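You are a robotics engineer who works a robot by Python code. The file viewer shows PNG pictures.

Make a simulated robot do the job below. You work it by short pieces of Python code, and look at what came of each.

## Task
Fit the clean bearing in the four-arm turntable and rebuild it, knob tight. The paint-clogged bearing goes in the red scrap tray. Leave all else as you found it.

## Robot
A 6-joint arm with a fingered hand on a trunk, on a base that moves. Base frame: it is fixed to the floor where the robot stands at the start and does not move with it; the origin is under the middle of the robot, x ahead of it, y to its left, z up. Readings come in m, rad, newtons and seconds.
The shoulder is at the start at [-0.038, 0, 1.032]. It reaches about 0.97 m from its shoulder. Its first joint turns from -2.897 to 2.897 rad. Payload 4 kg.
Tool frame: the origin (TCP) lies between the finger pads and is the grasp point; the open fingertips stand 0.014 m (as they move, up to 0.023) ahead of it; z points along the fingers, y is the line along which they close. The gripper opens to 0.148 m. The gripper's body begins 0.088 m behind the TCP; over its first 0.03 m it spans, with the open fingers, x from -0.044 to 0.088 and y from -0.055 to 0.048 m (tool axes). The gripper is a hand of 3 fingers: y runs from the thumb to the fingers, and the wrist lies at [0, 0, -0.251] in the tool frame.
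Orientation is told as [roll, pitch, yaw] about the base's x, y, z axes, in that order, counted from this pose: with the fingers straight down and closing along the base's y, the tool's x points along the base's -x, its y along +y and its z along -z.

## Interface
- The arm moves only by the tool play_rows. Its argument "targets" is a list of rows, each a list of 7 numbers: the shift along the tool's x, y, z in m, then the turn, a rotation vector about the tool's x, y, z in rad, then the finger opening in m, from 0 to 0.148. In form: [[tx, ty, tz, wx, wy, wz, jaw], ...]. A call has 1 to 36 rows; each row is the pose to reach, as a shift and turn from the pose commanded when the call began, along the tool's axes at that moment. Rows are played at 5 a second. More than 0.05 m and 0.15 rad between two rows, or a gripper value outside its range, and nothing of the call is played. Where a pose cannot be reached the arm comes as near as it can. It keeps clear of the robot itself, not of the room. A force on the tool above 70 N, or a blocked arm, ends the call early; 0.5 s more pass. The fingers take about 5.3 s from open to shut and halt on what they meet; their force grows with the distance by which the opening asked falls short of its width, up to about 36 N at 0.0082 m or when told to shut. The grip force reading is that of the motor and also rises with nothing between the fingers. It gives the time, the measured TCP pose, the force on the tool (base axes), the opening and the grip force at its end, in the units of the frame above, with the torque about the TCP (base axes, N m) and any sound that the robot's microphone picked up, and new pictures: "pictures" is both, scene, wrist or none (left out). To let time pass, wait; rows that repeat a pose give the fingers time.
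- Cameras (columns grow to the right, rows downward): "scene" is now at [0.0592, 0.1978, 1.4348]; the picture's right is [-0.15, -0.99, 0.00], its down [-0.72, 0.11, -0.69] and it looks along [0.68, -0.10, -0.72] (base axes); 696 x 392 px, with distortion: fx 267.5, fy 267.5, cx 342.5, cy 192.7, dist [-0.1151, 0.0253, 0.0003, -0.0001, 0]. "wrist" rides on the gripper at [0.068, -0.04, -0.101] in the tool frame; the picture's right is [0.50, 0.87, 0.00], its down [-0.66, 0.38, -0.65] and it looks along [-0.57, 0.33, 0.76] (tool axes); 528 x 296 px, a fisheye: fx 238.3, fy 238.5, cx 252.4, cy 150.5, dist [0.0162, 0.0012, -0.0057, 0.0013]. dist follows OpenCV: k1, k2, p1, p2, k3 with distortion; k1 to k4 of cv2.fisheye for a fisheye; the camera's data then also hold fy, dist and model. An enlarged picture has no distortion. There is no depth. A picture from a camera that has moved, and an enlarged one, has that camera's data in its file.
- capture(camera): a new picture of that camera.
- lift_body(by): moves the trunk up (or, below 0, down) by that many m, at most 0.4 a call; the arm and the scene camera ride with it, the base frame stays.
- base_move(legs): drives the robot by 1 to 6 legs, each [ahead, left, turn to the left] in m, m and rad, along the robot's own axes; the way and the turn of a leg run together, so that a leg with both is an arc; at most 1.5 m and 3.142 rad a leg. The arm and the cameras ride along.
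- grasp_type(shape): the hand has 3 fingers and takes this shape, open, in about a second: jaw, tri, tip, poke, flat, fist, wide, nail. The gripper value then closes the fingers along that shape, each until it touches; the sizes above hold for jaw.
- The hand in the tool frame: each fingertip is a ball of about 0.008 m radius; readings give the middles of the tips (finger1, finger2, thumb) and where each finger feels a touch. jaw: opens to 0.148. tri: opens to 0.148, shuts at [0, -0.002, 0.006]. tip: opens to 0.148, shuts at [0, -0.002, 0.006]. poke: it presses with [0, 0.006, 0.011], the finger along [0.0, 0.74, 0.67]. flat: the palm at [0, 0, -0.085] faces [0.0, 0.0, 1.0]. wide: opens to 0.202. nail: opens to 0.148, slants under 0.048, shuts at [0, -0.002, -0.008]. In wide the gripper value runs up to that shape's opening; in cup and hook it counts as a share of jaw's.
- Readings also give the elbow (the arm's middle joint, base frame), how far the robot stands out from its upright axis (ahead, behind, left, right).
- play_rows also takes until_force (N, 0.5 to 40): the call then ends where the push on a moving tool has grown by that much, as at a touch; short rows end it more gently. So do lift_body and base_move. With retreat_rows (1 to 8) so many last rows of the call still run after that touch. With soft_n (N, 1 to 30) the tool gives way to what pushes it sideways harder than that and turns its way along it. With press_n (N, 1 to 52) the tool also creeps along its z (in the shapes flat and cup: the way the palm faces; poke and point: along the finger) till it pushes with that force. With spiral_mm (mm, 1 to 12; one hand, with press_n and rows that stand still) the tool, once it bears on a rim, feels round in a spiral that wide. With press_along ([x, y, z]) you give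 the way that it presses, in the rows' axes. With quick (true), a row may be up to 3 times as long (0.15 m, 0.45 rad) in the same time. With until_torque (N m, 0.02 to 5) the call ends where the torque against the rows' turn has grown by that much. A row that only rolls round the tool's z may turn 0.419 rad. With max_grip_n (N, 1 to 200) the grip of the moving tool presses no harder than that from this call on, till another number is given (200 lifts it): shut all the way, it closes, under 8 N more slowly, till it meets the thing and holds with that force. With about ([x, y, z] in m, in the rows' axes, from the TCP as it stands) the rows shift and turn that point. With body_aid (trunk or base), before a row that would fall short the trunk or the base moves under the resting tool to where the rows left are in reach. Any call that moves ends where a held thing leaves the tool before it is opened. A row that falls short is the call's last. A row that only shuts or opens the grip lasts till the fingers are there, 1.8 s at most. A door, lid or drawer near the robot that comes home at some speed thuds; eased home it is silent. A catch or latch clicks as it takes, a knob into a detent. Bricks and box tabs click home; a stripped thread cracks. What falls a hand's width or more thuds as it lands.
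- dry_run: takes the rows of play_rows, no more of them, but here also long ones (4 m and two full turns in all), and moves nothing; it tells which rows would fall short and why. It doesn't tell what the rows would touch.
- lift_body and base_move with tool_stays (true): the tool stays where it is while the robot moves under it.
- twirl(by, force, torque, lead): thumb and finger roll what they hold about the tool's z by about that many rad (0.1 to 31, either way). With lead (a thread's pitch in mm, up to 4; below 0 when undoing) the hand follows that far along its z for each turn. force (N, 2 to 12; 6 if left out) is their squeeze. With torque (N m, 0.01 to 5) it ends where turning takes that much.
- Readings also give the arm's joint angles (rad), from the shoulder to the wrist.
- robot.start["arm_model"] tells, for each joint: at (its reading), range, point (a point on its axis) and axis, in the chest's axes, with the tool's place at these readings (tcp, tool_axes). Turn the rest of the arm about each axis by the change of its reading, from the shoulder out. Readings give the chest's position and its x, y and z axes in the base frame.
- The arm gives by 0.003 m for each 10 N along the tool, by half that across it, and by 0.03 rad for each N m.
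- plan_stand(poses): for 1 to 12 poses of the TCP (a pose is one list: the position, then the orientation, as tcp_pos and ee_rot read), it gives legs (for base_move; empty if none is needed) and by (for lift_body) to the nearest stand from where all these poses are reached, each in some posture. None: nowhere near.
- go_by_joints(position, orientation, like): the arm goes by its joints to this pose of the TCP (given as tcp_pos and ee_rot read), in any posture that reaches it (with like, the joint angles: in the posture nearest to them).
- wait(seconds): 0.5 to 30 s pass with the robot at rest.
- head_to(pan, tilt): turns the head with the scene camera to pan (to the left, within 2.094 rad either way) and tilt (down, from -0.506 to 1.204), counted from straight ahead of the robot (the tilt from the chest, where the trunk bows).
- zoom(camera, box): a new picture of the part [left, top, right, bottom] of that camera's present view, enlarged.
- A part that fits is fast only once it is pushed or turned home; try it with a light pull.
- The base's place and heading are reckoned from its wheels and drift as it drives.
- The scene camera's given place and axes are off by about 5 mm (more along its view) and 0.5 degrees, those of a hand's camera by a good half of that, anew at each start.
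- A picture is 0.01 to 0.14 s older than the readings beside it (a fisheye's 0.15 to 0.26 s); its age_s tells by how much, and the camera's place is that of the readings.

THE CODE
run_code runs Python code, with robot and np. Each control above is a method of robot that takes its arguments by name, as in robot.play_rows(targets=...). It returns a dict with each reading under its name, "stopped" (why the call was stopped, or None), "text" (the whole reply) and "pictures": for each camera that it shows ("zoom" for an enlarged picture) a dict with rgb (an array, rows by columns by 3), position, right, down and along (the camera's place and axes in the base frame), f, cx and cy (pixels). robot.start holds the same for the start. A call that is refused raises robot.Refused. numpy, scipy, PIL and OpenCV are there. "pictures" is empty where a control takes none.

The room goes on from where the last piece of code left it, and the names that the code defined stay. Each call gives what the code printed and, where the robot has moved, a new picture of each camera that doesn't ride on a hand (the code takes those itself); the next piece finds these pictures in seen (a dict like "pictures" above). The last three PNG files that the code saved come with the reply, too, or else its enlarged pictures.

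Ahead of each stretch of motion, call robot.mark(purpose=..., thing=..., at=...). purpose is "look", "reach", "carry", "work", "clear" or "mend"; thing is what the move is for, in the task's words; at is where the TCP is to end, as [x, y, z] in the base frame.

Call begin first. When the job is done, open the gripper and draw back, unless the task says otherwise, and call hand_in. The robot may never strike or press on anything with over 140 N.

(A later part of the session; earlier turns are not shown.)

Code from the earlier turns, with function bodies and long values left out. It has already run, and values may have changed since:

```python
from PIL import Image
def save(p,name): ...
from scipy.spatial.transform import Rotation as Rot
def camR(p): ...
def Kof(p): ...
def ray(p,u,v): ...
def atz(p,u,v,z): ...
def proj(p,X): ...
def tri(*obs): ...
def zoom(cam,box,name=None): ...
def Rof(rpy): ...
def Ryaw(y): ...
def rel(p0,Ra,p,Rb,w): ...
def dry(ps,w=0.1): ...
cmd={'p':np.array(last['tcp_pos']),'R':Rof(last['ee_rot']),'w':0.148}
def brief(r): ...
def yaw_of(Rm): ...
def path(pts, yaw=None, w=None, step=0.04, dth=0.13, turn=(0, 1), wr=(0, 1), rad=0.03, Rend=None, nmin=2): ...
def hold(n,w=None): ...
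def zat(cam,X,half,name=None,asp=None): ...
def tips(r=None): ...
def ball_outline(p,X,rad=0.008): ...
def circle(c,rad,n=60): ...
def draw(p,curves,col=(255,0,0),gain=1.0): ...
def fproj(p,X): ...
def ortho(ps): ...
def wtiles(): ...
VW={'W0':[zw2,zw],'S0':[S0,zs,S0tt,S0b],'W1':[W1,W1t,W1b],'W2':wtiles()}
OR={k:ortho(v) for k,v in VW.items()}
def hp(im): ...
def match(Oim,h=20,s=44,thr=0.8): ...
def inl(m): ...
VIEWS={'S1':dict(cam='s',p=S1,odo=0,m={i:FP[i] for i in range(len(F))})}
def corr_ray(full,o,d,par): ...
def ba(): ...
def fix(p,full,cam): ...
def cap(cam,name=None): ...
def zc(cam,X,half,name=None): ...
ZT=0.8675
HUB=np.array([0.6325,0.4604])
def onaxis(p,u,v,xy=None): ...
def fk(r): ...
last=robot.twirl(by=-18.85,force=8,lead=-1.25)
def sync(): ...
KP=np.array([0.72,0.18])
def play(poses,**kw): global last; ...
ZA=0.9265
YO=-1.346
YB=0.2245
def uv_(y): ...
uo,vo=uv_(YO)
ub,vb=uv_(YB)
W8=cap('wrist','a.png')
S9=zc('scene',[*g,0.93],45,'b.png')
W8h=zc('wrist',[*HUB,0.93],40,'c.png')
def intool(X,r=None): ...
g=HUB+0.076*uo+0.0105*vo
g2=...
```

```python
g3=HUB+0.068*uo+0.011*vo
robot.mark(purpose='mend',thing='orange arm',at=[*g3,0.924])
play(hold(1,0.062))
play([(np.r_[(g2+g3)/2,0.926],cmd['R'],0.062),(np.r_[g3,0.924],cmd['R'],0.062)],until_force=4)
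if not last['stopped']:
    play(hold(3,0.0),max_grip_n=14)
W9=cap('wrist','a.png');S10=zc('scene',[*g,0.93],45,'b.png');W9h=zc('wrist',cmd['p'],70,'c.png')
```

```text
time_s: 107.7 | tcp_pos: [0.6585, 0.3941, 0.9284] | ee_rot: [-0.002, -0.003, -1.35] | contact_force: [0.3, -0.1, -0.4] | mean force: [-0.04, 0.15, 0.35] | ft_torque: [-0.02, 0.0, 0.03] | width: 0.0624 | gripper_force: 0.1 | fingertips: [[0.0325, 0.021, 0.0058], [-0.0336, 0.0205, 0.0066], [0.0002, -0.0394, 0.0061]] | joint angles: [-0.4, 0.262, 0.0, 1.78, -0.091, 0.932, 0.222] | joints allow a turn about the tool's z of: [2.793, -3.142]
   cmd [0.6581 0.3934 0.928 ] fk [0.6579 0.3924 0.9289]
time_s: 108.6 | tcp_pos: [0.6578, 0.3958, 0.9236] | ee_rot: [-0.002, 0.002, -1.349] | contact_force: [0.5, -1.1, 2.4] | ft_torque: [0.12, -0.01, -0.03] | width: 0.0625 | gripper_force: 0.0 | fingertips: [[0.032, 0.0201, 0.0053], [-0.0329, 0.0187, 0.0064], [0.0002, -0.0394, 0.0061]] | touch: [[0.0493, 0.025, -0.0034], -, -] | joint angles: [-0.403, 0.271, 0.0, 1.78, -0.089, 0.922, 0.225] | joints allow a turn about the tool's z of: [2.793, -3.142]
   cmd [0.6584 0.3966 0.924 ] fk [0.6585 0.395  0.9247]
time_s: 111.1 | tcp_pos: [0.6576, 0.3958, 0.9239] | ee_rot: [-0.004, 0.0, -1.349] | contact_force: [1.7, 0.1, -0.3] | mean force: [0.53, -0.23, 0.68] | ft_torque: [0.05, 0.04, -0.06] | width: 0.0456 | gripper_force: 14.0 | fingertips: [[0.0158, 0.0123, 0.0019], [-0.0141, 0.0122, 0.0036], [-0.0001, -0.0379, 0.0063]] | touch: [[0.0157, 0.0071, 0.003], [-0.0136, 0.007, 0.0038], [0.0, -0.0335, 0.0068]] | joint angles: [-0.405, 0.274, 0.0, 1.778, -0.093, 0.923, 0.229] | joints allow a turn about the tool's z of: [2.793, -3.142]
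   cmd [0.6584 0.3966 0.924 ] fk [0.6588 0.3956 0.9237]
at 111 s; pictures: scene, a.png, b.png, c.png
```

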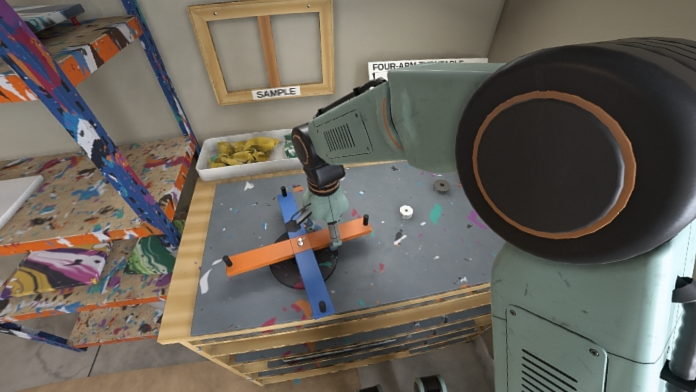

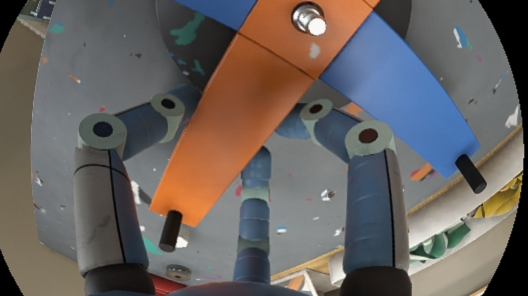

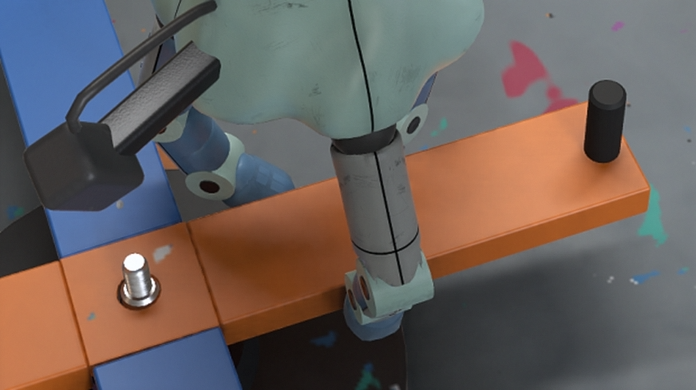

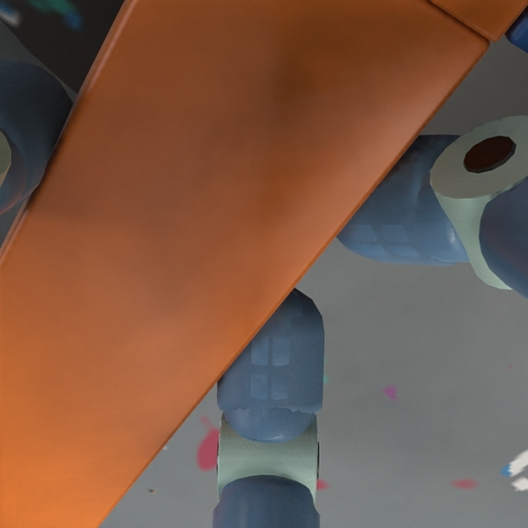

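```python
OG=dict(p=cmd['p'].copy(),R=cmd['R'].copy(),W=W9,r=last)
OPK=np.array([0.615,0.0])
robot.mark(purpose='carry',thing='orange arm',at=[*OPK,0.882])
play(path([[*g3,0.940]],step=0.004),until_force=7)
W10=cap('wrist','a.png');S11=fix(zoom('scene',[210,180,390,325],'b.png'),seen['scene'],'s');W10h=zc('wrist',[*HUB,0.94],50,'c.png')
```

```text
time_s: 112.4 | tcp_pos: [0.6593, 0.395, 0.9402] | ee_rot: [-0.001, -0.005, -1.353] | contact_force: [1.5, 3.2, -3.6] | ft_torque: [-0.11, -0.06, -0.15] | width: 0.0463 | gripper_force: 13.6 | fingertips: [[0.0181, 0.0119, 0.0041], [-0.0136, 0.0112, 0.0032], [0.0001, -0.0394, 0.006]] | touch: [[0.018, 0.0058, 0.0043], [-0.0142, 0.0064, 0.0033], [0.0003, -0.0341, 0.0056]] | joint angles: [-0.408, 0.251, 0.0, 1.759, -0.096, 0.963, 0.234] | joints allow a turn about the tool's z of: [2.793, -3.142]
   cmd [0.6584 0.3966 0.94  ] fk [0.6597 0.3953 0.9407]
at 112 s; pictures: scene, a.png, b.png, c.png
```

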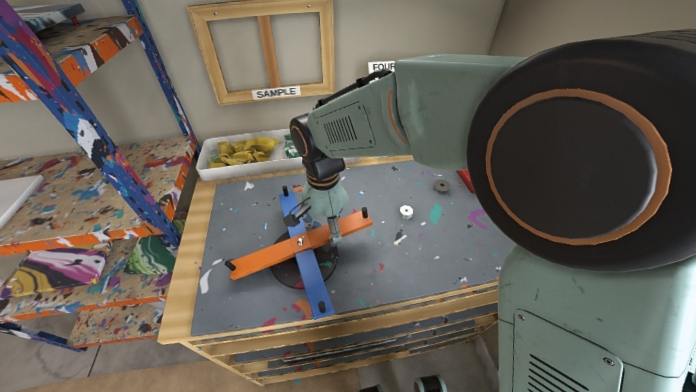

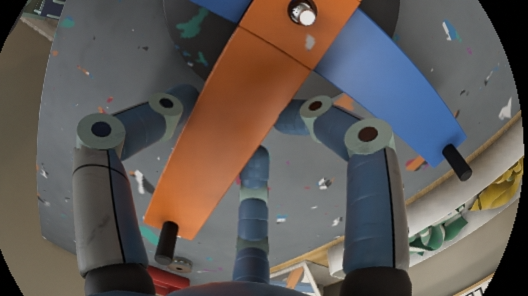

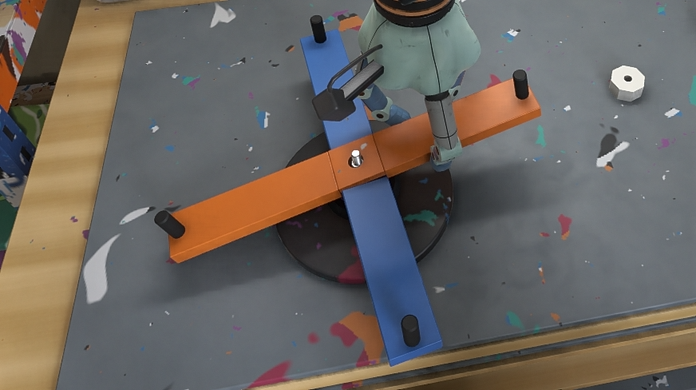

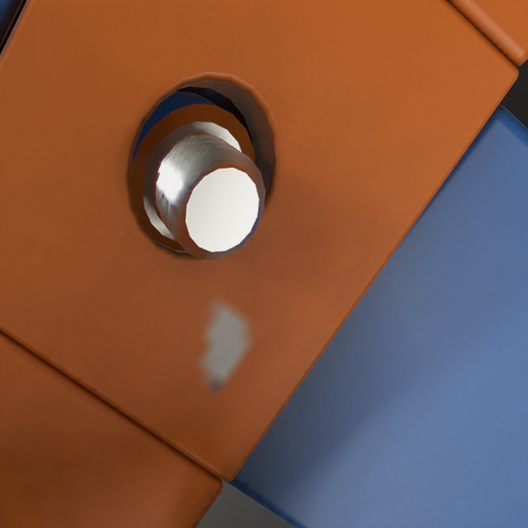

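```python
print('L near',tri((S11,171,257),(S11,171,257)) if 0 else '')
print('R near',tri((S11,541,106),(W10,143,221)),'R far',tri((S11,524,77),(W10,194,239)))
Sh=zc('scene',[*HUB,0.93],25,'a.png')
Sl=zc('scene',[0.595,0.60,0.91],35,'b.png')
We=zc('wrist',[0.665,0.305,0.95],45,'c.png')
```

```text
L near 
R near (array([0.6441, 0.2972, 0.9581]), [0.00018741685628554695, 0.00018741685628563488]) R far (array([0.6829, 0.3044, 0.9561]), [0.0021792836267015532, 0.002179283626701339])
at 112 s; pictures: a.png, b.png, c.png
```

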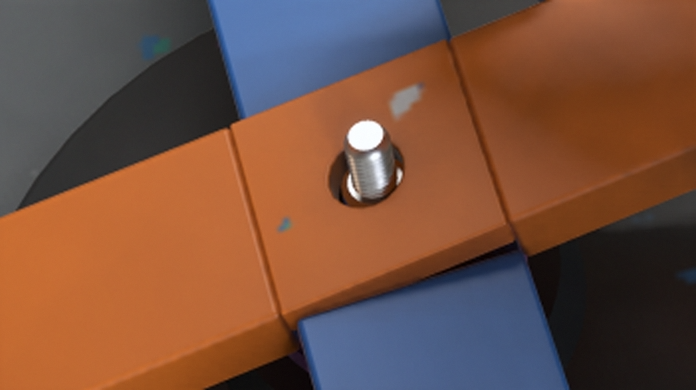

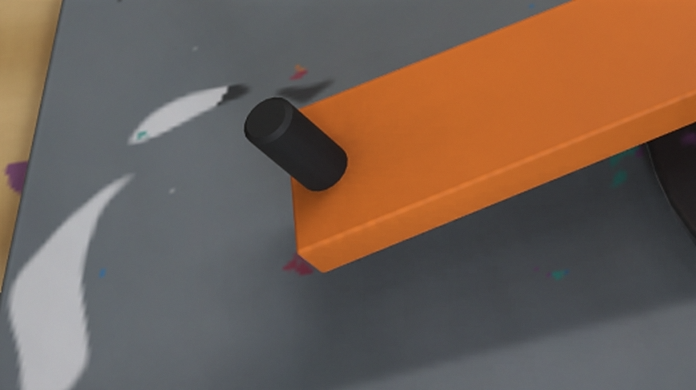

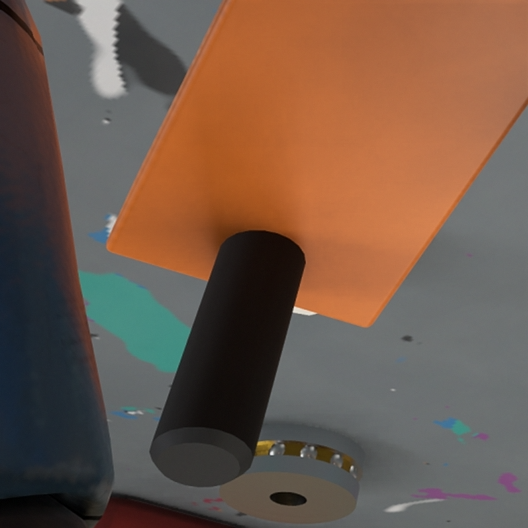

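```python
def pitch(yaw,a): return Ryaw(yaw)@Rot.from_rotvec([0,a,0]).as_matrix()   # a>0 raises the tool's +x side
print(pitch(YO,0.1)[:,0])
play(path([[*g3,0.9395]],Rend=pitch(YO,0.125),dth=0.03)+[(np.r_[g3,0.9395],pitch(YO,0.125),0.0)]*2)
W11=cap('wrist','a.png');S12=fix(zoom('scene',[210,180,390,325],'b.png'),seen['scene'],'s');Sh=zc('scene',[*HUB,0.93],25,'c.png')
```

```text
[-0.2218  0.97    0.0998]
time_s: 114.1 | tcp_pos: [0.6579, 0.396, 0.9391] | ee_rot: [-0.001, 0.119, -1.349] | contact_force: [-0.1, 0.3, -2.7] | mean force: [0.29, -0.47, -1.7] | ft_torque: [-0.14, -0.04, 0.01] | width: 0.0469 | gripper_force: 14.1 | fingertips: [[0.0181, 0.0111, 0.0038], [-0.0136, 0.0112, 0.0032], [0.0001, -0.0394, 0.006]] | touch: [[0.0185, 0.0053, 0.0041], [-0.0138, 0.0063, 0.0029], [0.0002, -0.0341, 0.0065]] | joint angles: [-0.342, 0.241, 0.0, 1.775, 0.068, 0.939, 0.072] | joints allow a turn about the tool's z of: [2.967, -2.967]
   cmd [0.6584 0.3966 0.9395] fk [0.6592 0.3952 0.9406]
at 114 s; pictures: scene, a.png, b.png, c.png
```

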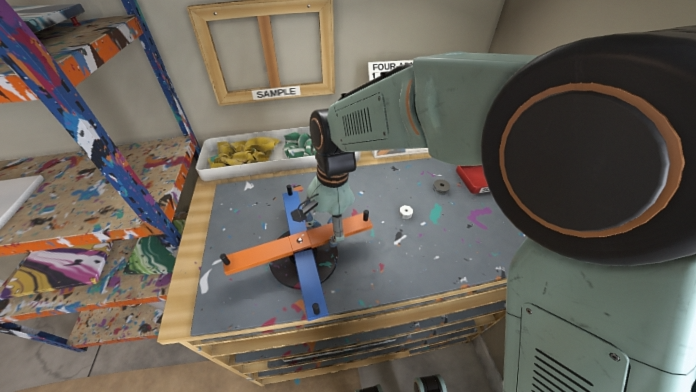

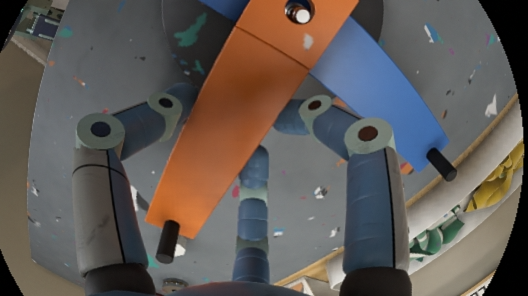

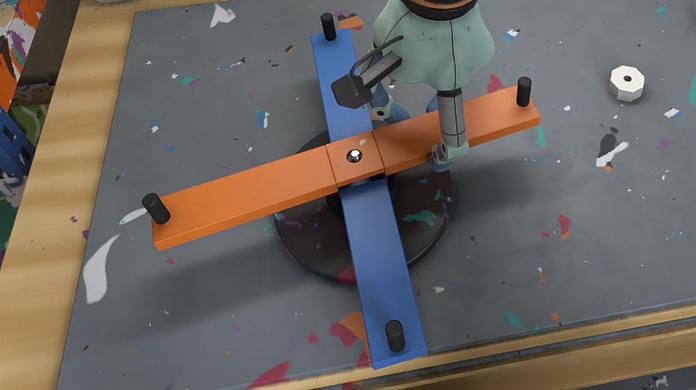

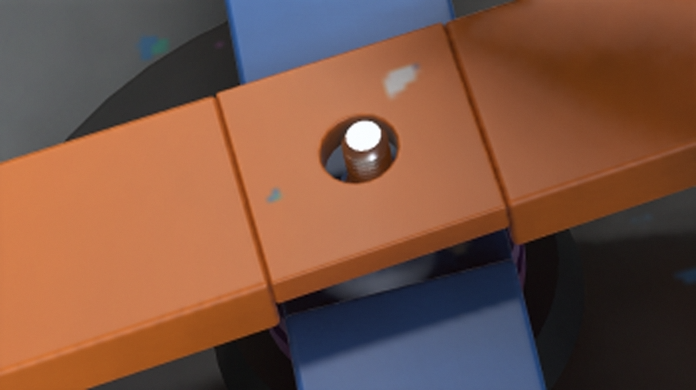

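```python
print('hole top',onaxis(Sh,359,148),'R near',tri((S12,541,113),(W11,145,221)))
OPK=np.array([0.625,-0.02])
robot.mark(purpose='carry',thing='orange arm',at=[*OPK,0.881])
play(path([[*g3,0.985],[0.628,0.02,0.975],[*OPK,0.94],[*OPK,0.90]],Rend=pitch(YO,0.135),step=0.028,rad=0.03))
W12=cap('wrist','a.png');S13=zc('scene',[0.6,0.06,0.89],95,'b.png')
```

```text
hole top [0.6323 0.4617 0.9369] R near (array([0.6465, 0.2952, 0.9429]), [0.0010726469619648394, 0.0010726469619648435])
time_s: 118.8 | tcp_pos: [0.6248, -0.0199, 0.8996] | ee_rot: [0.0, 0.133, -1.345] | contact_force: [-0.6, 0.6, -2.7] | ft_torque: [-0.12, -0.04, 0.0] | width: 0.047 | gripper_force: 13.8 | fingertips: [[0.0181, 0.0111, 0.0038], [-0.0136, 0.0112, 0.0032], [0.0001, -0.0394, 0.006]] | touch: [[0.0186, 0.006, 0.0044], [-0.0139, 0.0063, 0.0031], [-0.0006, -0.0333, 0.0058]] | joint angles: [0.583, 0.36, 0.0, 1.742, 0.23, 0.993, -0.946] | joints allow a turn about the tool's z of: [3.84, -1.92]
   cmd [ 0.625 -0.02   0.9  ] fk [ 0.625  -0.0206  0.9009]
at 119 s; pictures: scene, a.png, b.png
```

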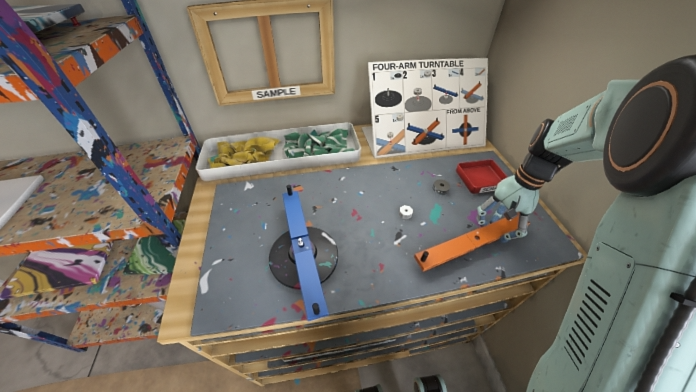

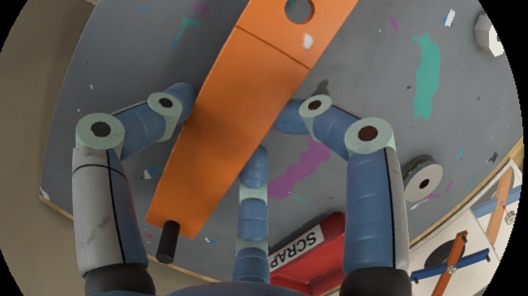

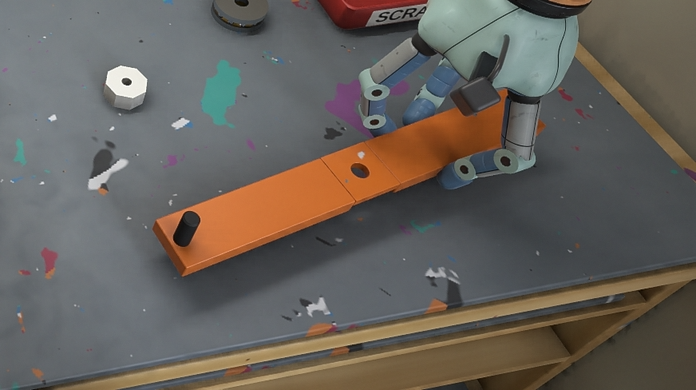

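```python
play(path([[*OPK,0.875]],step=0.004),until_force=4.5)
W13=cap('wrist','a.png');S13=zc('scene',[0.6,0.06,0.88],80,'b.png');S14=fix(zoom('scene',[210,180,390,325],'c.png'),seen['scene'],'s')
```

```text
time_s: 120.7 | tcp_pos: [0.6242, -0.0213, 0.8837] | ee_rot: [-0.001, 0.131, -1.345] | contact_force: [-0.2, 0.1, 0.0] | ft_torque: [-0.11, 0.01, -0.02] | width: 0.0472 | gripper_force: 14.1 | fingertips: [[0.0181, 0.0111, 0.0038], [-0.0136, 0.0112, 0.0032], [0.0001, -0.0394, 0.006]] | touch: [[0.0179, 0.0061, 0.0035], [-0.0145, 0.006, 0.0027], [-0.0004, -0.0346, 0.007]] | joint angles: [0.579, 0.386, 0.0, 1.752, 0.234, 0.958, -0.951] | joints allow a turn about the tool's z of: [3.84, -1.92] | stopped in row 7: the force on the tool changed by as much as was asked; the commanded pose now lies on the row's line, as far along as the tool got
   cmd [ 0.625  -0.02    0.8842] fk [ 0.6254 -0.0209  0.8846]
at 121 s; pictures: scene, a.png, b.png, c.png
```

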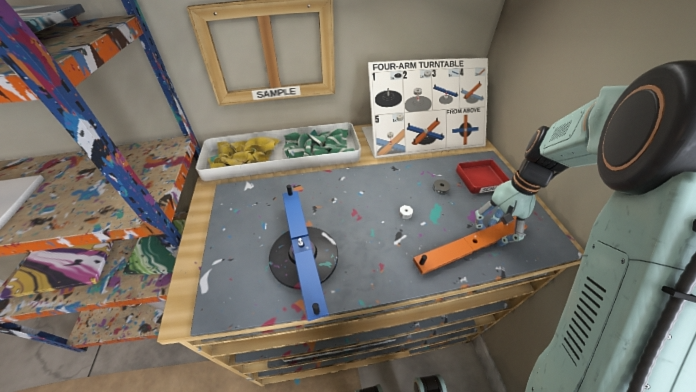

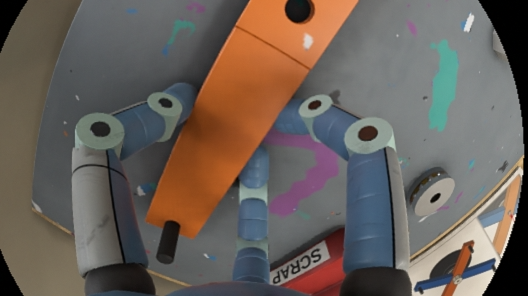

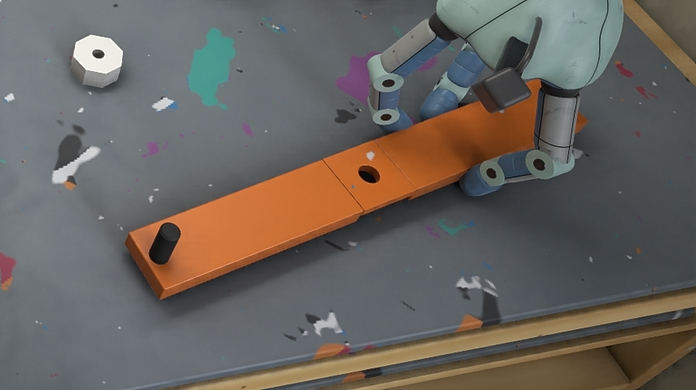

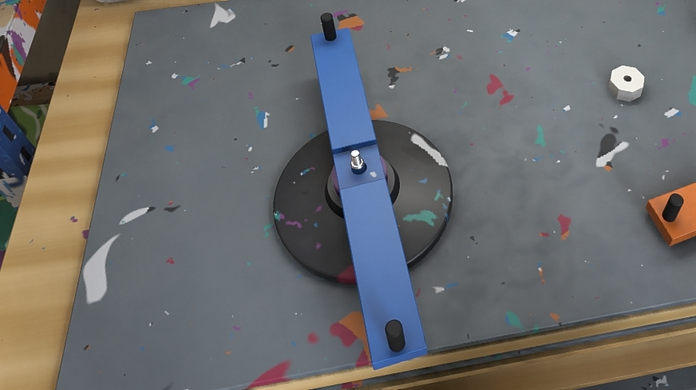

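```python
T=tips()
p=zc('scene',T[2],14);Image.fromarray(draw(p,[ball_outline(p,T[2]),T[2],np.r_[T[2][:2],ZT]],gain=1.6)).save('a.png');Sth=p
p=zc('scene',T[0],16);Image.fromarray(draw(p,[ball_outline(p,T[0]),T[0],ball_outline(p,T[1])],gain=1.6)).save('b.png')
VW['W13']=wtiles();OR['W13']=ortho(VW['W13'])
VIEWS['W13']=dict(cam='w',p=VW['W13'][0],odo=0,m=inl(match(OR['W13'])));print(len(VIEWS['W13']['m']))
for k,p in dict(W8=W8,W12=W12,W11=W11,W9=W9).items():
    raw=p['raw'][0];VIEWS[k]=dict(cam='w',p=raw,odo=0,m=inl(match(ortho([raw]))));print(k,len(VIEWS[k]['m']))
CAL2=ba()
Wh13=zc('wrist',[0.60,0.044,0.885],45,'c.png')
```

```text
32
W8 29
W12 14
W11 25
W9 23
rms 1.080520411491578
[ 0.004   0.0003  0.0029 -0.0011 -0.0041 -0.003  -0.0024  0.0015  0.0052
 -0.0059 -0.0028  0.0023  0.866  -0.0013 -0.0029 -0.003 ]
[0.0002 0.0007 0.0009 0.0005 0.0004 0.0004 0.0008 0.001  0.001  0.0011
 0.001  0.0005 0.0011 0.0003 0.0007 0.001 ]
at 121 s; pictures: a.png, b.png, c.png
```

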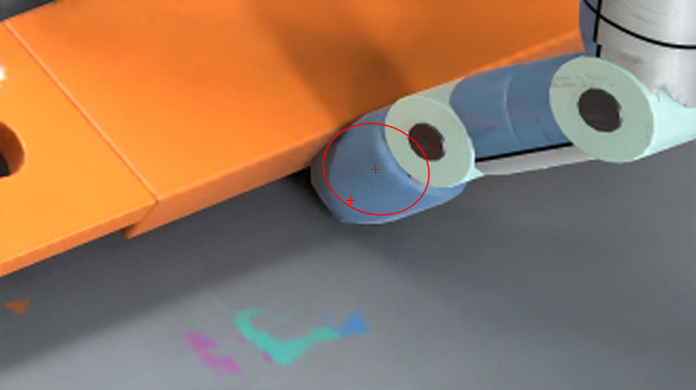

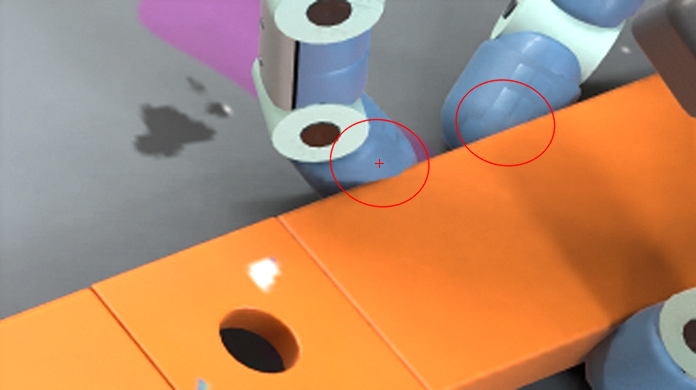

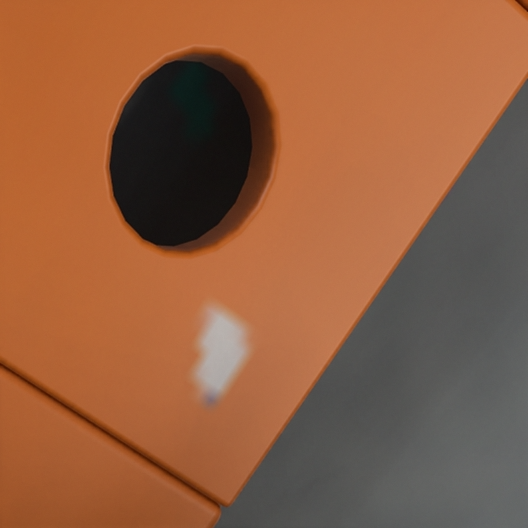

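```python
print('hole',tri((Wh13,192,150),(p,259,341)),'corner',tri((Wh13,224,508),(p,276,216)))
play(path([[*OPK,0.881]],step=0.0012)+[(np.r_[OPK,0.881],cmd['R'],0.0)]*2)
T=tips()
p=zc('scene',T[2],14);Image.fromarray(draw(p,[ball_outline(p,T[2]),T[2],np.r_[T[2][:2],ZT]],gain=1.6)).save('a.png')
```

```text
hole (array([0.6987, 0.142 , 0.9661]), [0.15748139000176417, 0.15748139000176417]) corner (array([0.815 , 0.1097, 0.7094]), [0.1368373642005788, 0.136837364200579])
time_s: 121.8 | tcp_pos: [0.6242, -0.0213, 0.8833] | ee_rot: [-0.007, 0.129, -1.348] | contact_force: [0.9, 1.1, 4.5] | mean force: [0.25, 0.89, 4.36] | ft_torque: [-0.17, 0.2, 0.0] | width: 0.0472 | gripper_force: 14.0 | fingertips: [[0.0181, 0.0111, 0.0038], [-0.0136, 0.0112, 0.0032], [0.0001, -0.0394, 0.006]] | touch: [[0.018, 0.0059, 0.0043], [-0.0138, 0.0058, 0.0029], [-0.0009, -0.0356, 0.0075]] | joint angles: [0.578, 0.387, 0.0, 1.749, 0.229, 0.96, -0.944] | joints allow a turn about the tool's z of: [3.84, -1.92]
   cmd [ 0.625 -0.02   0.881] fk [ 0.6256 -0.0214  0.885 ]
at 122 s; pictures: scene, a.png
```

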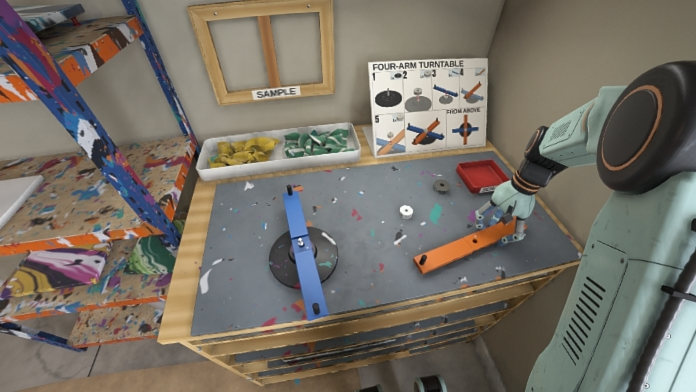

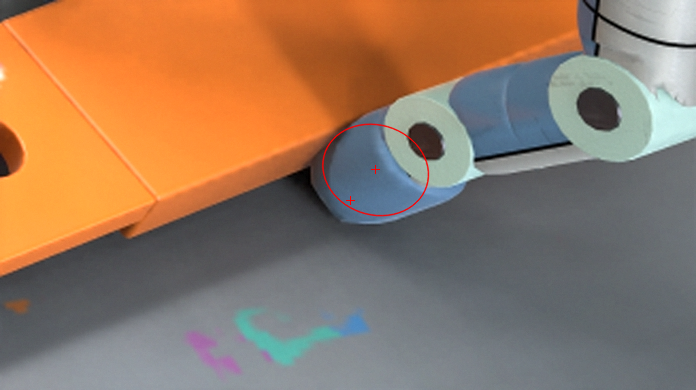

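```python
Sa=zc('scene',[0.6,0.044,0.88],25,'c.png')
robot.mark(purpose='clear',thing='orange arm',at=[*OPK,0.93])
q=np.r_[OPK,0.8845]
play([(q,pitch(YO,0.12),0.0),(q,pitch(YO,0.105),0.0),(q,pitch(YO,0.105),0.066)])
W14=cap('wrist','a.png');Sb_=zc('scene',[0.6,0.044,0.88],25)
Image.fromarray(np.vstack([Sa['rgb'],Sb_['rgb']]).astype(np.uint8)).save('c.png')
Wh14=zc('wrist',[0.60,0.044,0.88],45,'b.png')
b1=atz(S14,426,349,ZA);b2=atz(S14,349,27,ZA);b3=atz(S14,374,362,ZA);b4=atz(S14,311,35,ZA)
print(b1,b2,b3,b4,np.arctan2(*(b2-b1)[1::-1]),np.arctan2(*(b4-b3)[1::-1]))
```

```text
time_s: 123.5 | tcp_pos: [0.625, -0.0202, 0.8877] | ee_rot: [0.001, 0.105, -1.347] | contact_force: [-1.8, 1.7, 4.7] | ft_torque: [-0.11, -0.08, 0.0] | width: 0.0663 | gripper_force: 0.0 | fingertips: [[0.0348, 0.021, 0.006], [-0.0335, 0.02, 0.0052], [0.0, -0.0425, 0.0063]] | touch: [-, [-0.0348, 0.0164, 0.014], -] | joint angles: [0.572, 0.368, 0.0, 1.772, 0.216, 0.932, -0.934] | joints allow a turn about the tool's z of: [3.84, -2.094]
   cmd [ 0.625  -0.02    0.8845] fk [ 0.6242 -0.0208  0.8872]
[0.4687 0.4184 0.9265] [0.7969 0.462  0.9265] [0.4655 0.4555 0.9265] [0.7915 0.5008 0.9265] 0.13210405268215863 0.13802749839149914
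at 123 s; pictures: scene, a.png, c.png, b.png
```

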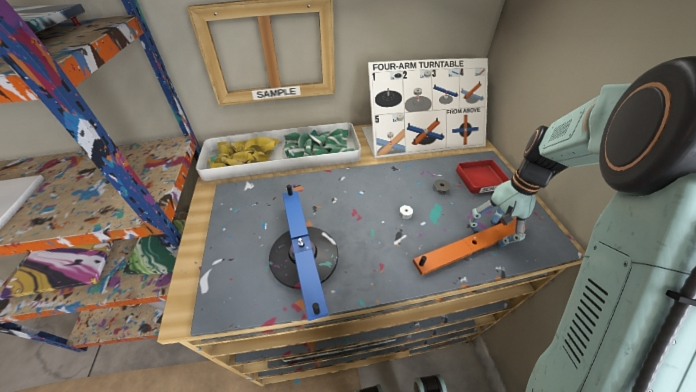

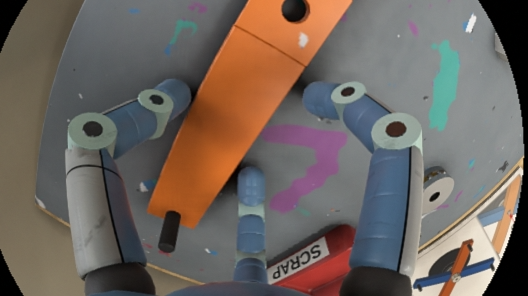

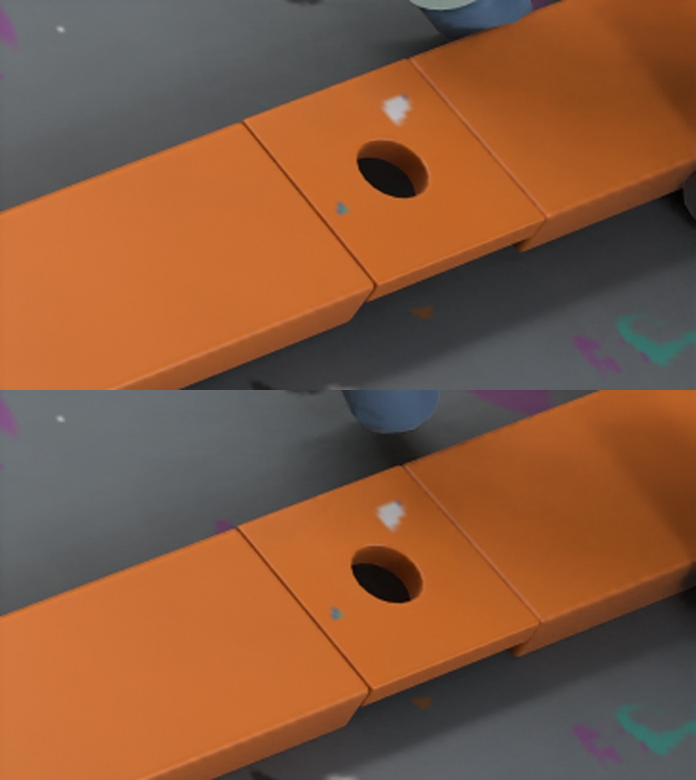

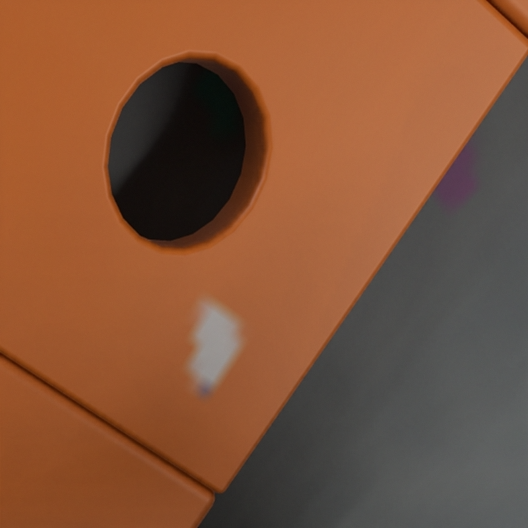

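```python
YB1=0.135;u1,v1=uv_(YB1)
gb=HUB+0.054*u1+0.011*v1
robot.mark(purpose='reach',thing='blue arm',at=[*gb,0.926])
play(path([[*OPK,0.99],[*gb,0.99],[*gb,0.952]],yaw=YB1,w=0.072,step=0.045,dth=0.14,turn=(0.1,0.92),wr=(0.1,0.5),rad=0.04))
W15=cap('wrist','a.png');S15=zc('scene',[*HUB,0.93],45,'b.png');W15h=zc('wrist',[*HUB,0.93],50,'c.png')
```

```text
time_s: 127.3 | tcp_pos: [0.6853, 0.4791, 0.9538] | ee_rot: [0.002, 0.004, 0.134] | contact_force: [-1.0, -0.4, 0.0] | ft_torque: [-0.03, -0.02, -0.01] | width: 0.0703 | gripper_force: 0.0 | fingertips: [[0.0381, 0.0225, 0.0059], [-0.037, 0.0219, 0.0062], [0.0003, -0.0437, 0.0055]] | joint angles: [-0.536, 0.389, 0.0, 1.504, -0.105, 1.091, -1.133] | joints allow a turn about the tool's z of: [4.014, -1.745]
   cmd [0.6845 0.4786 0.952 ] fk [0.6853 0.4783 0.9542]
at 127 s; pictures: scene, a.png, b.png, c.png
```

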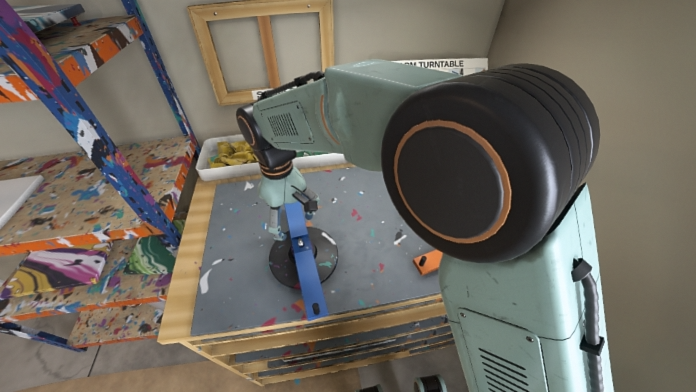

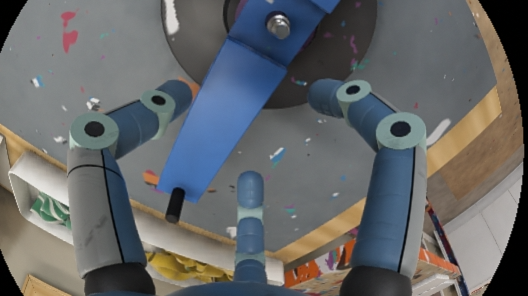

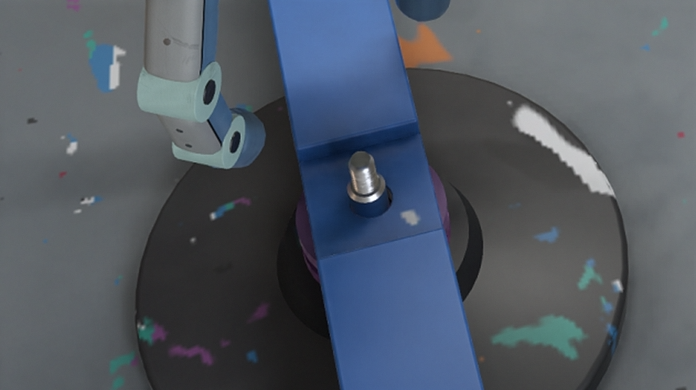

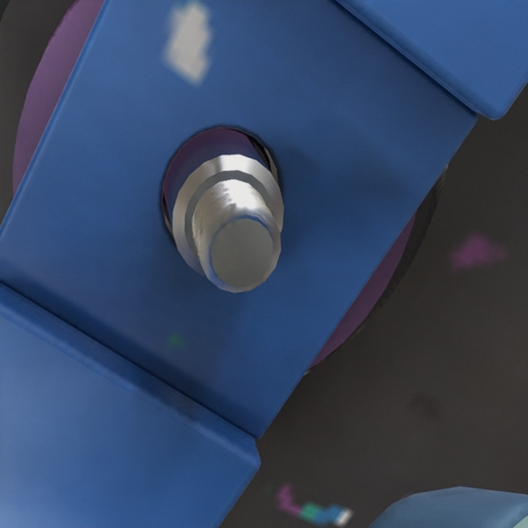

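```python
def meas(): return (np.array(last['tcp_pos'])+fk(last)[0]+[0,0.0007,-0.0006])/2
def trim(k=0.8): cmd['p']=cmd['p']+k*(meas()-cmd['p'])
print(atz(W15h,241,253,0.940),intool(atz(W15h,241,253,0.940)),[intool(atz(W15,*uv,ZA)) for uv in [(158,189),(197,201)]],intool(atz(W15h,261,463,ZA)))
trim()
play(path([[*gb,0.926]],step=0.008),until_force=4)
if not last['stopped']:
    play(hold(3,0.0),max_grip_n=14)
W16=cap('wrist','a.png');S16=zc('scene',[*HUB,0.93],45,'b.png');W16h=zc('wrist',[*HUB,0.93],50,'c.png')
```

```text
[0.6326 0.4604 0.94  ] [ 0.0546 -0.0115  0.014 ] [array([-0.1081, -0.0301,  0.0268]), array([-0.1043,  0.0067,  0.0269])] [0.0348 0.0071 0.0275]
time_s: 129.0 | tcp_pos: [0.6843, 0.4776, 0.9246] | ee_rot: [0.002, 0.004, 0.134] | contact_force: [-0.3, 0.0, 0.9] | ft_torque: [0.04, 0.02, -0.01] | width: 0.0703 | gripper_force: 0.1 | fingertips: [[0.0381, 0.0225, 0.0059], [-0.037, 0.0219, 0.0062], [0.0003, -0.0437, 0.0055]] | joint angles: [-0.529, 0.414, 0.0, 1.55, -0.108, 1.021, -1.131] | joints allow a turn about the tool's z of: [4.014, -1.745]
   cmd [0.6845 0.4786 0.926 ] fk [0.6835 0.4761 0.9256]
time_s: 131.7 | tcp_pos: [0.6843, 0.478, 0.9245] | ee_rot: [0.003, 0.0, 0.133] | contact_force: [0.5, 1.1, -0.1] | mean force: [0.0, 0.24, 0.24] | ft_torque: [-0.01, -0.01, 0.0] | width: 0.0447 | gripper_force: 14.3 | fingertips: [[0.0127, 0.0123, 0.003], [-0.0125, 0.0119, 0.0031], [-0.0004, -0.0379, 0.0066]] | touch: [[0.0131, 0.0066, 0.0032], [-0.0116, 0.007, 0.0031], [-0.0007, -0.0332, 0.0057]] | joint angles: [-0.531, 0.414, 0.0, 1.548, -0.108, 1.021, -1.129] | joints allow a turn about the tool's z of: [4.014, -1.745]
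   cmd [0.6845 0.4786 0.926 ] fk [0.6837 0.4776 0.9263]
at 132 s; pictures: scene, a.png, b.png, c.png
```

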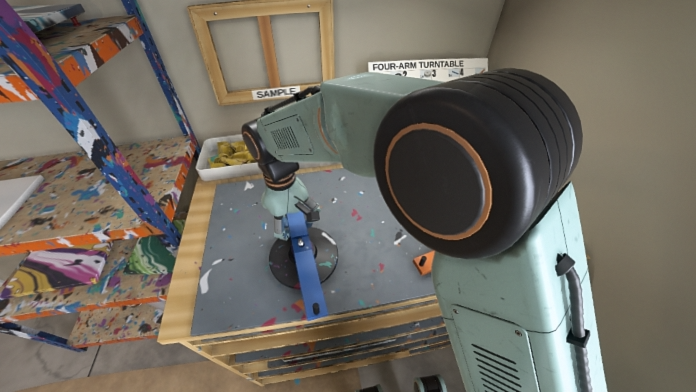

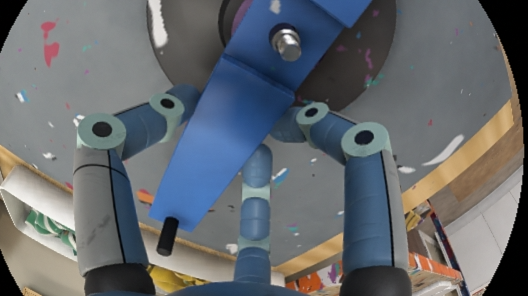

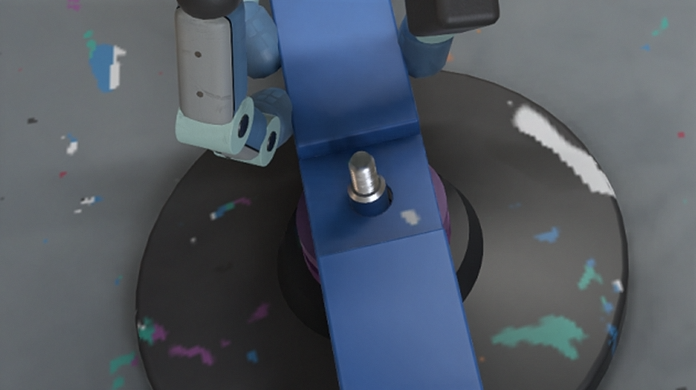

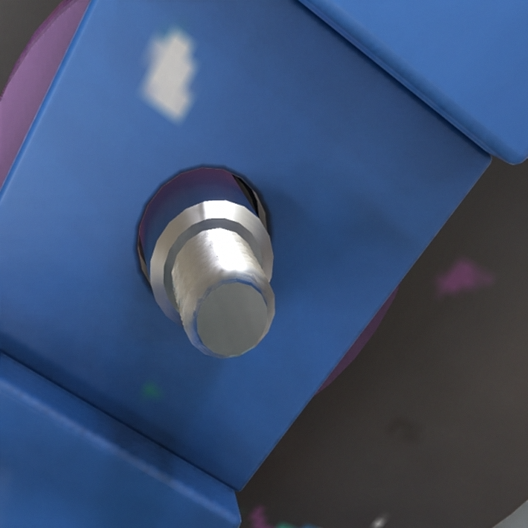

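```python
BG=dict(p=cmd['p'].copy(),R=cmd['R'].copy(),W=W16,r=last)
BPK=np.array([0.755,0.315])
robot.mark(purpose='carry',thing='blue arm',at=[*BPK,0.884])
rows=[(np.r_[gb,0.926+dz],pitch(YB1,a),0.0) for dz,a in [(0.0007,0.03),(0.002,0.065),(0.004,0.095),(0.007,0.11),(0.011,0.11),(0.015,0.11),(0.017,0.11)]]
play(rows,until_force=8)
W17=cap('wrist','a.png');S17=fix(zoom('scene',[210,180,390,325],'b.png'),seen['scene'],'s');S17h=zc('scene',[*HUB,0.93],25,'c.png');W17h=zc('wrist',[*HUB,0.94],50)
```

```text
time_s: 133.5 | tcp_pos: [0.684, 0.4779, 0.9426] | ee_rot: [0.004, 0.104, 0.135] | contact_force: [0.9, -0.8, -1.2] | ft_torque: [0.07, -0.09, 0.0] | width: 0.0458 | gripper_force: 13.6 | fingertips: [[0.0147, 0.0102, 0.0032], [-0.0127, 0.0097, 0.0032], [-0.0004, -0.0402, 0.0059]] | touch: [[0.0154, 0.0047, 0.0039], [-0.0137, 0.0047, 0.0026], [0.0002, -0.0346, 0.0062]] | joint angles: [-0.515, 0.459, 0.0, 1.421, -0.054, 1.197, -1.176] | joints allow a turn about the tool's z of: [4.189, -1.745]
   cmd [0.6845 0.4786 0.943 ] fk [0.6836 0.4774 0.9421]
at 133 s; pictures: scene, a.png, b.png, c.png
```

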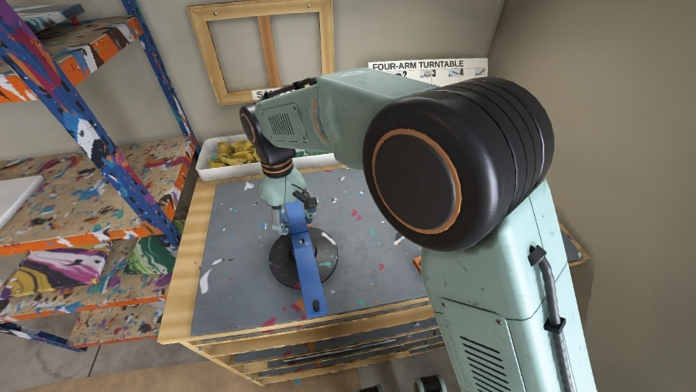

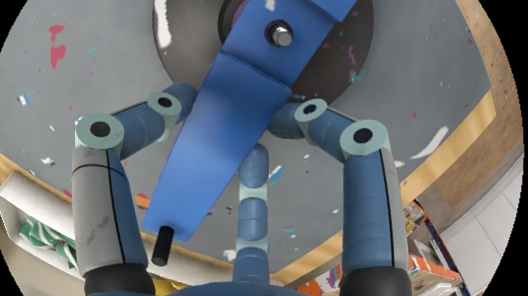

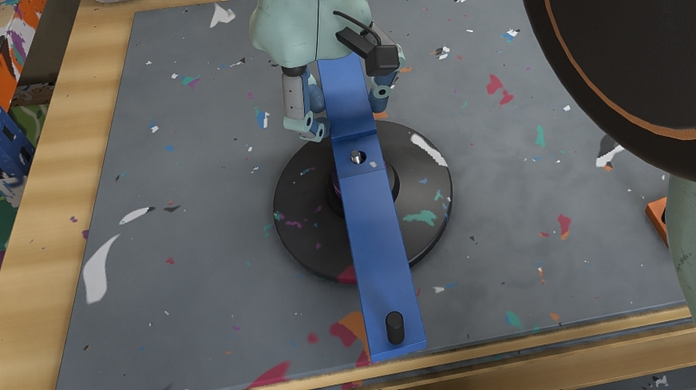

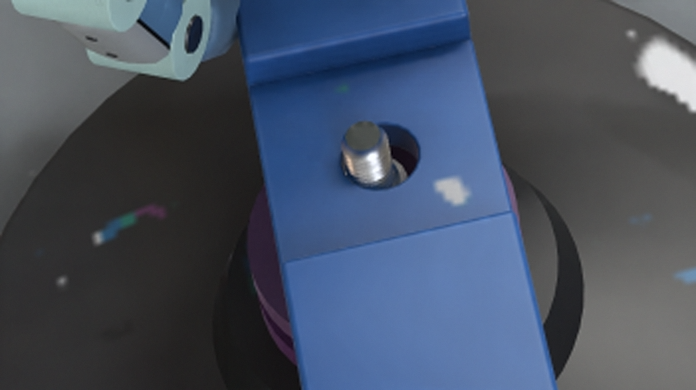

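```python
zn=onaxis(S17,399.5,347,HUB-0.165*u1)[2];zn0=onaxis(S14,400,355.5,HUB-0.165*u1)[2];zh=onaxis(S17h,381,156)[2];zh0=onaxis(S16,371,198)[2]
print(zn-zn0,zh-zh0)
droop=((zh-zh0)-(zn-zn0))/0.165;print('droop',droop)
PB=float(np.clip(0.11+droop-0.02,0.09,0.16));print(PB)
play(path([[*gb,0.975],[0.75,0.328,0.97],[*BPK,0.935],[*BPK,0.90]],Rend=pitch(YB,PB),step=0.022,rad=0.025,turn=(0.15,0.9)))
play(path([[*BPK,0.879]],step=0.004),until_force=3.5)
W18=cap('wrist','a.png');S18=zc('scene',[0.68,0.33,0.88],110,'b.png')
```

```text
0.01667489110922904 0.015252968683432955
droop -0.008617711671491423
0.09
time_s: 137.0 | tcp_pos: [0.7541, 0.3135, 0.8985] | ee_rot: [0.002, 0.091, 0.226] | contact_force: [0.2, 0.1, -1.2] | ft_torque: [0.05, -0.1, -0.01] | width: 0.0458 | gripper_force: 13.5 | fingertips: [[0.0147, 0.0102, 0.0032], [-0.0127, 0.0097, 0.0032], [-0.0004, -0.0402, 0.0059]] | touch: [[0.0149, 0.0051, 0.0044], [-0.0126, 0.0051, 0.0036], [-0.0001, -0.035, 0.006]] | joint angles: [-0.188, 0.515, 0.0, 1.415, -0.042, 1.119, -1.595] | joints allow a turn about the tool's z of: [4.538, -1.396]
   cmd [0.755 0.315 0.9  ] fk [0.7545 0.3124 0.8999]
time_s: 138.7 | tcp_pos: [0.7547, 0.315, 0.8838] | ee_rot: [0.0, 0.091, 0.226] | contact_force: [-0.5, 0.2, 0.0] | ft_torque: [-0.03, -0.05, -0.01] | width: 0.0459 | gripper_force: 13.8 | fingertips: [[0.0147, 0.0102, 0.0032], [-0.0127, 0.0097, 0.0032], [-0.0004, -0.0402, 0.0059]] | touch: [[0.0147, 0.005, 0.0036], [-0.0128, 0.0047, 0.0029], [-0.0004, -0.0366, 0.0069]] | joint angles: [-0.188, 0.534, 0.0, 1.428, -0.044, 1.089, -1.593] | joints allow a turn about the tool's z of: [4.538, -1.396] | stopped in row 6: the force on the tool changed by as much as was asked; the commanded pose now lies on the row's line, as far along as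 the tool got
   cmd [0.755  0.315  0.8842] fk [0.754  0.3125 0.8847]
at 139 s; pictures: scene, a.png, b.png
```

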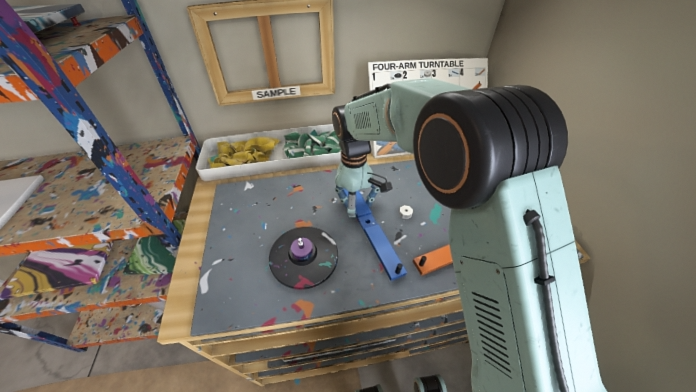

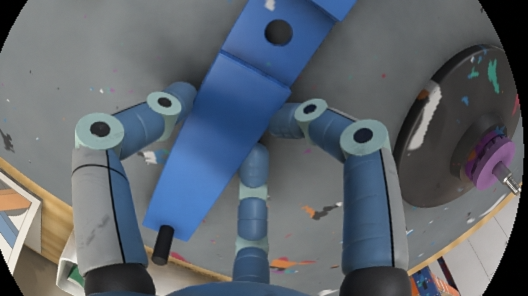

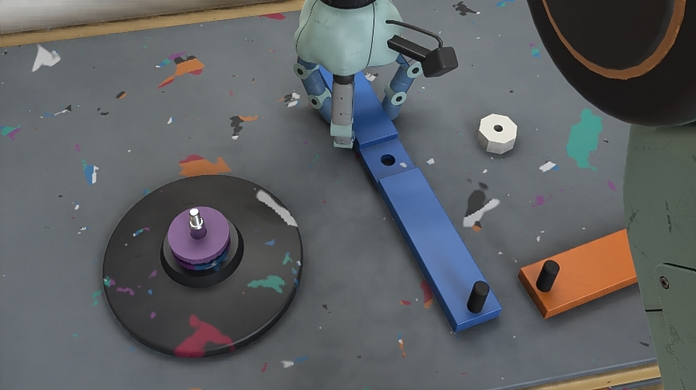

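```python
robot.mark(purpose='clear',thing='blue arm',at=[*BPK,0.93])
play([(np.r_[BPK,0.8842],pitch(YB,0.075),0.0),(np.r_[BPK,0.8865],pitch(YB,0.06),0.066)])
W19=cap('wrist');W19h=zc('wrist',[*(BPK-0.054*ub-0.014*vb),0.875],50)
YG=-0.2
robot.mark(purpose='reach',thing='paint-clogged bearing',at=[*HUB,0.9165])
play(path([[*BPK,0.975],[*HUB,0.975],[*HUB,0.945]],yaw=YG,w=0.066,step=0.035,turn=(0.15,0.9),rad=0.035))
W20=zc('wrist',[*HUB,0.92],70,'a.png');S20=zc('scene',[*HUB,0.925],40,'b.png');S20t=zc('scene',[0.82,-0.08,0.88],50,'c.png')
```

```text
time_s: 139.6 | tcp_pos: [0.7549, 0.3142, 0.887] | ee_rot: [-0.001, 0.061, 0.227] | contact_force: [-0.4, 0.5, 1.2] | ft_torque: [0.01, 0.02, -0.01] | width: 0.0542 | gripper_force: 0.0 | fingertips: [[0.0182, 0.0133, 0.0041], [-0.0164, 0.0131, 0.0032], [-0.0001, -0.0449, 0.0063]] | joint angles: [-0.19, 0.511, 0.0, 1.459, -0.045, 1.049, -1.592] | joints allow a turn about the tool's z of: [4.538, -1.396]
   cmd [0.755  0.315  0.8865] fk [0.7546 0.3137 0.888 ]
time_s: 142.1 | tcp_pos: [0.6313, 0.458, 0.9429] | ee_rot: [-0.003, -0.003, -0.193] | contact_force: [0.6, 0.0, 0.1] | ft_torque: [-0.03, -0.01, 0.01] | width: 0.0668 | gripper_force: 0.1 | fingertips: [[0.0352, 0.021, 0.006], [-0.0356, 0.0214, 0.0063], [0.0, -0.041, 0.006]] | joint angles: [-0.557, 0.262, 0.0, 1.752, -0.126, 0.972, -0.761] | joints allow a turn about the tool's z of: [3.665, -2.269]
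   cmd [0.6325 0.4604 0.945 ] fk [0.6315 0.4573 0.9435]
at 142 s; pictures: scene, a.png, b.png, c.png
```

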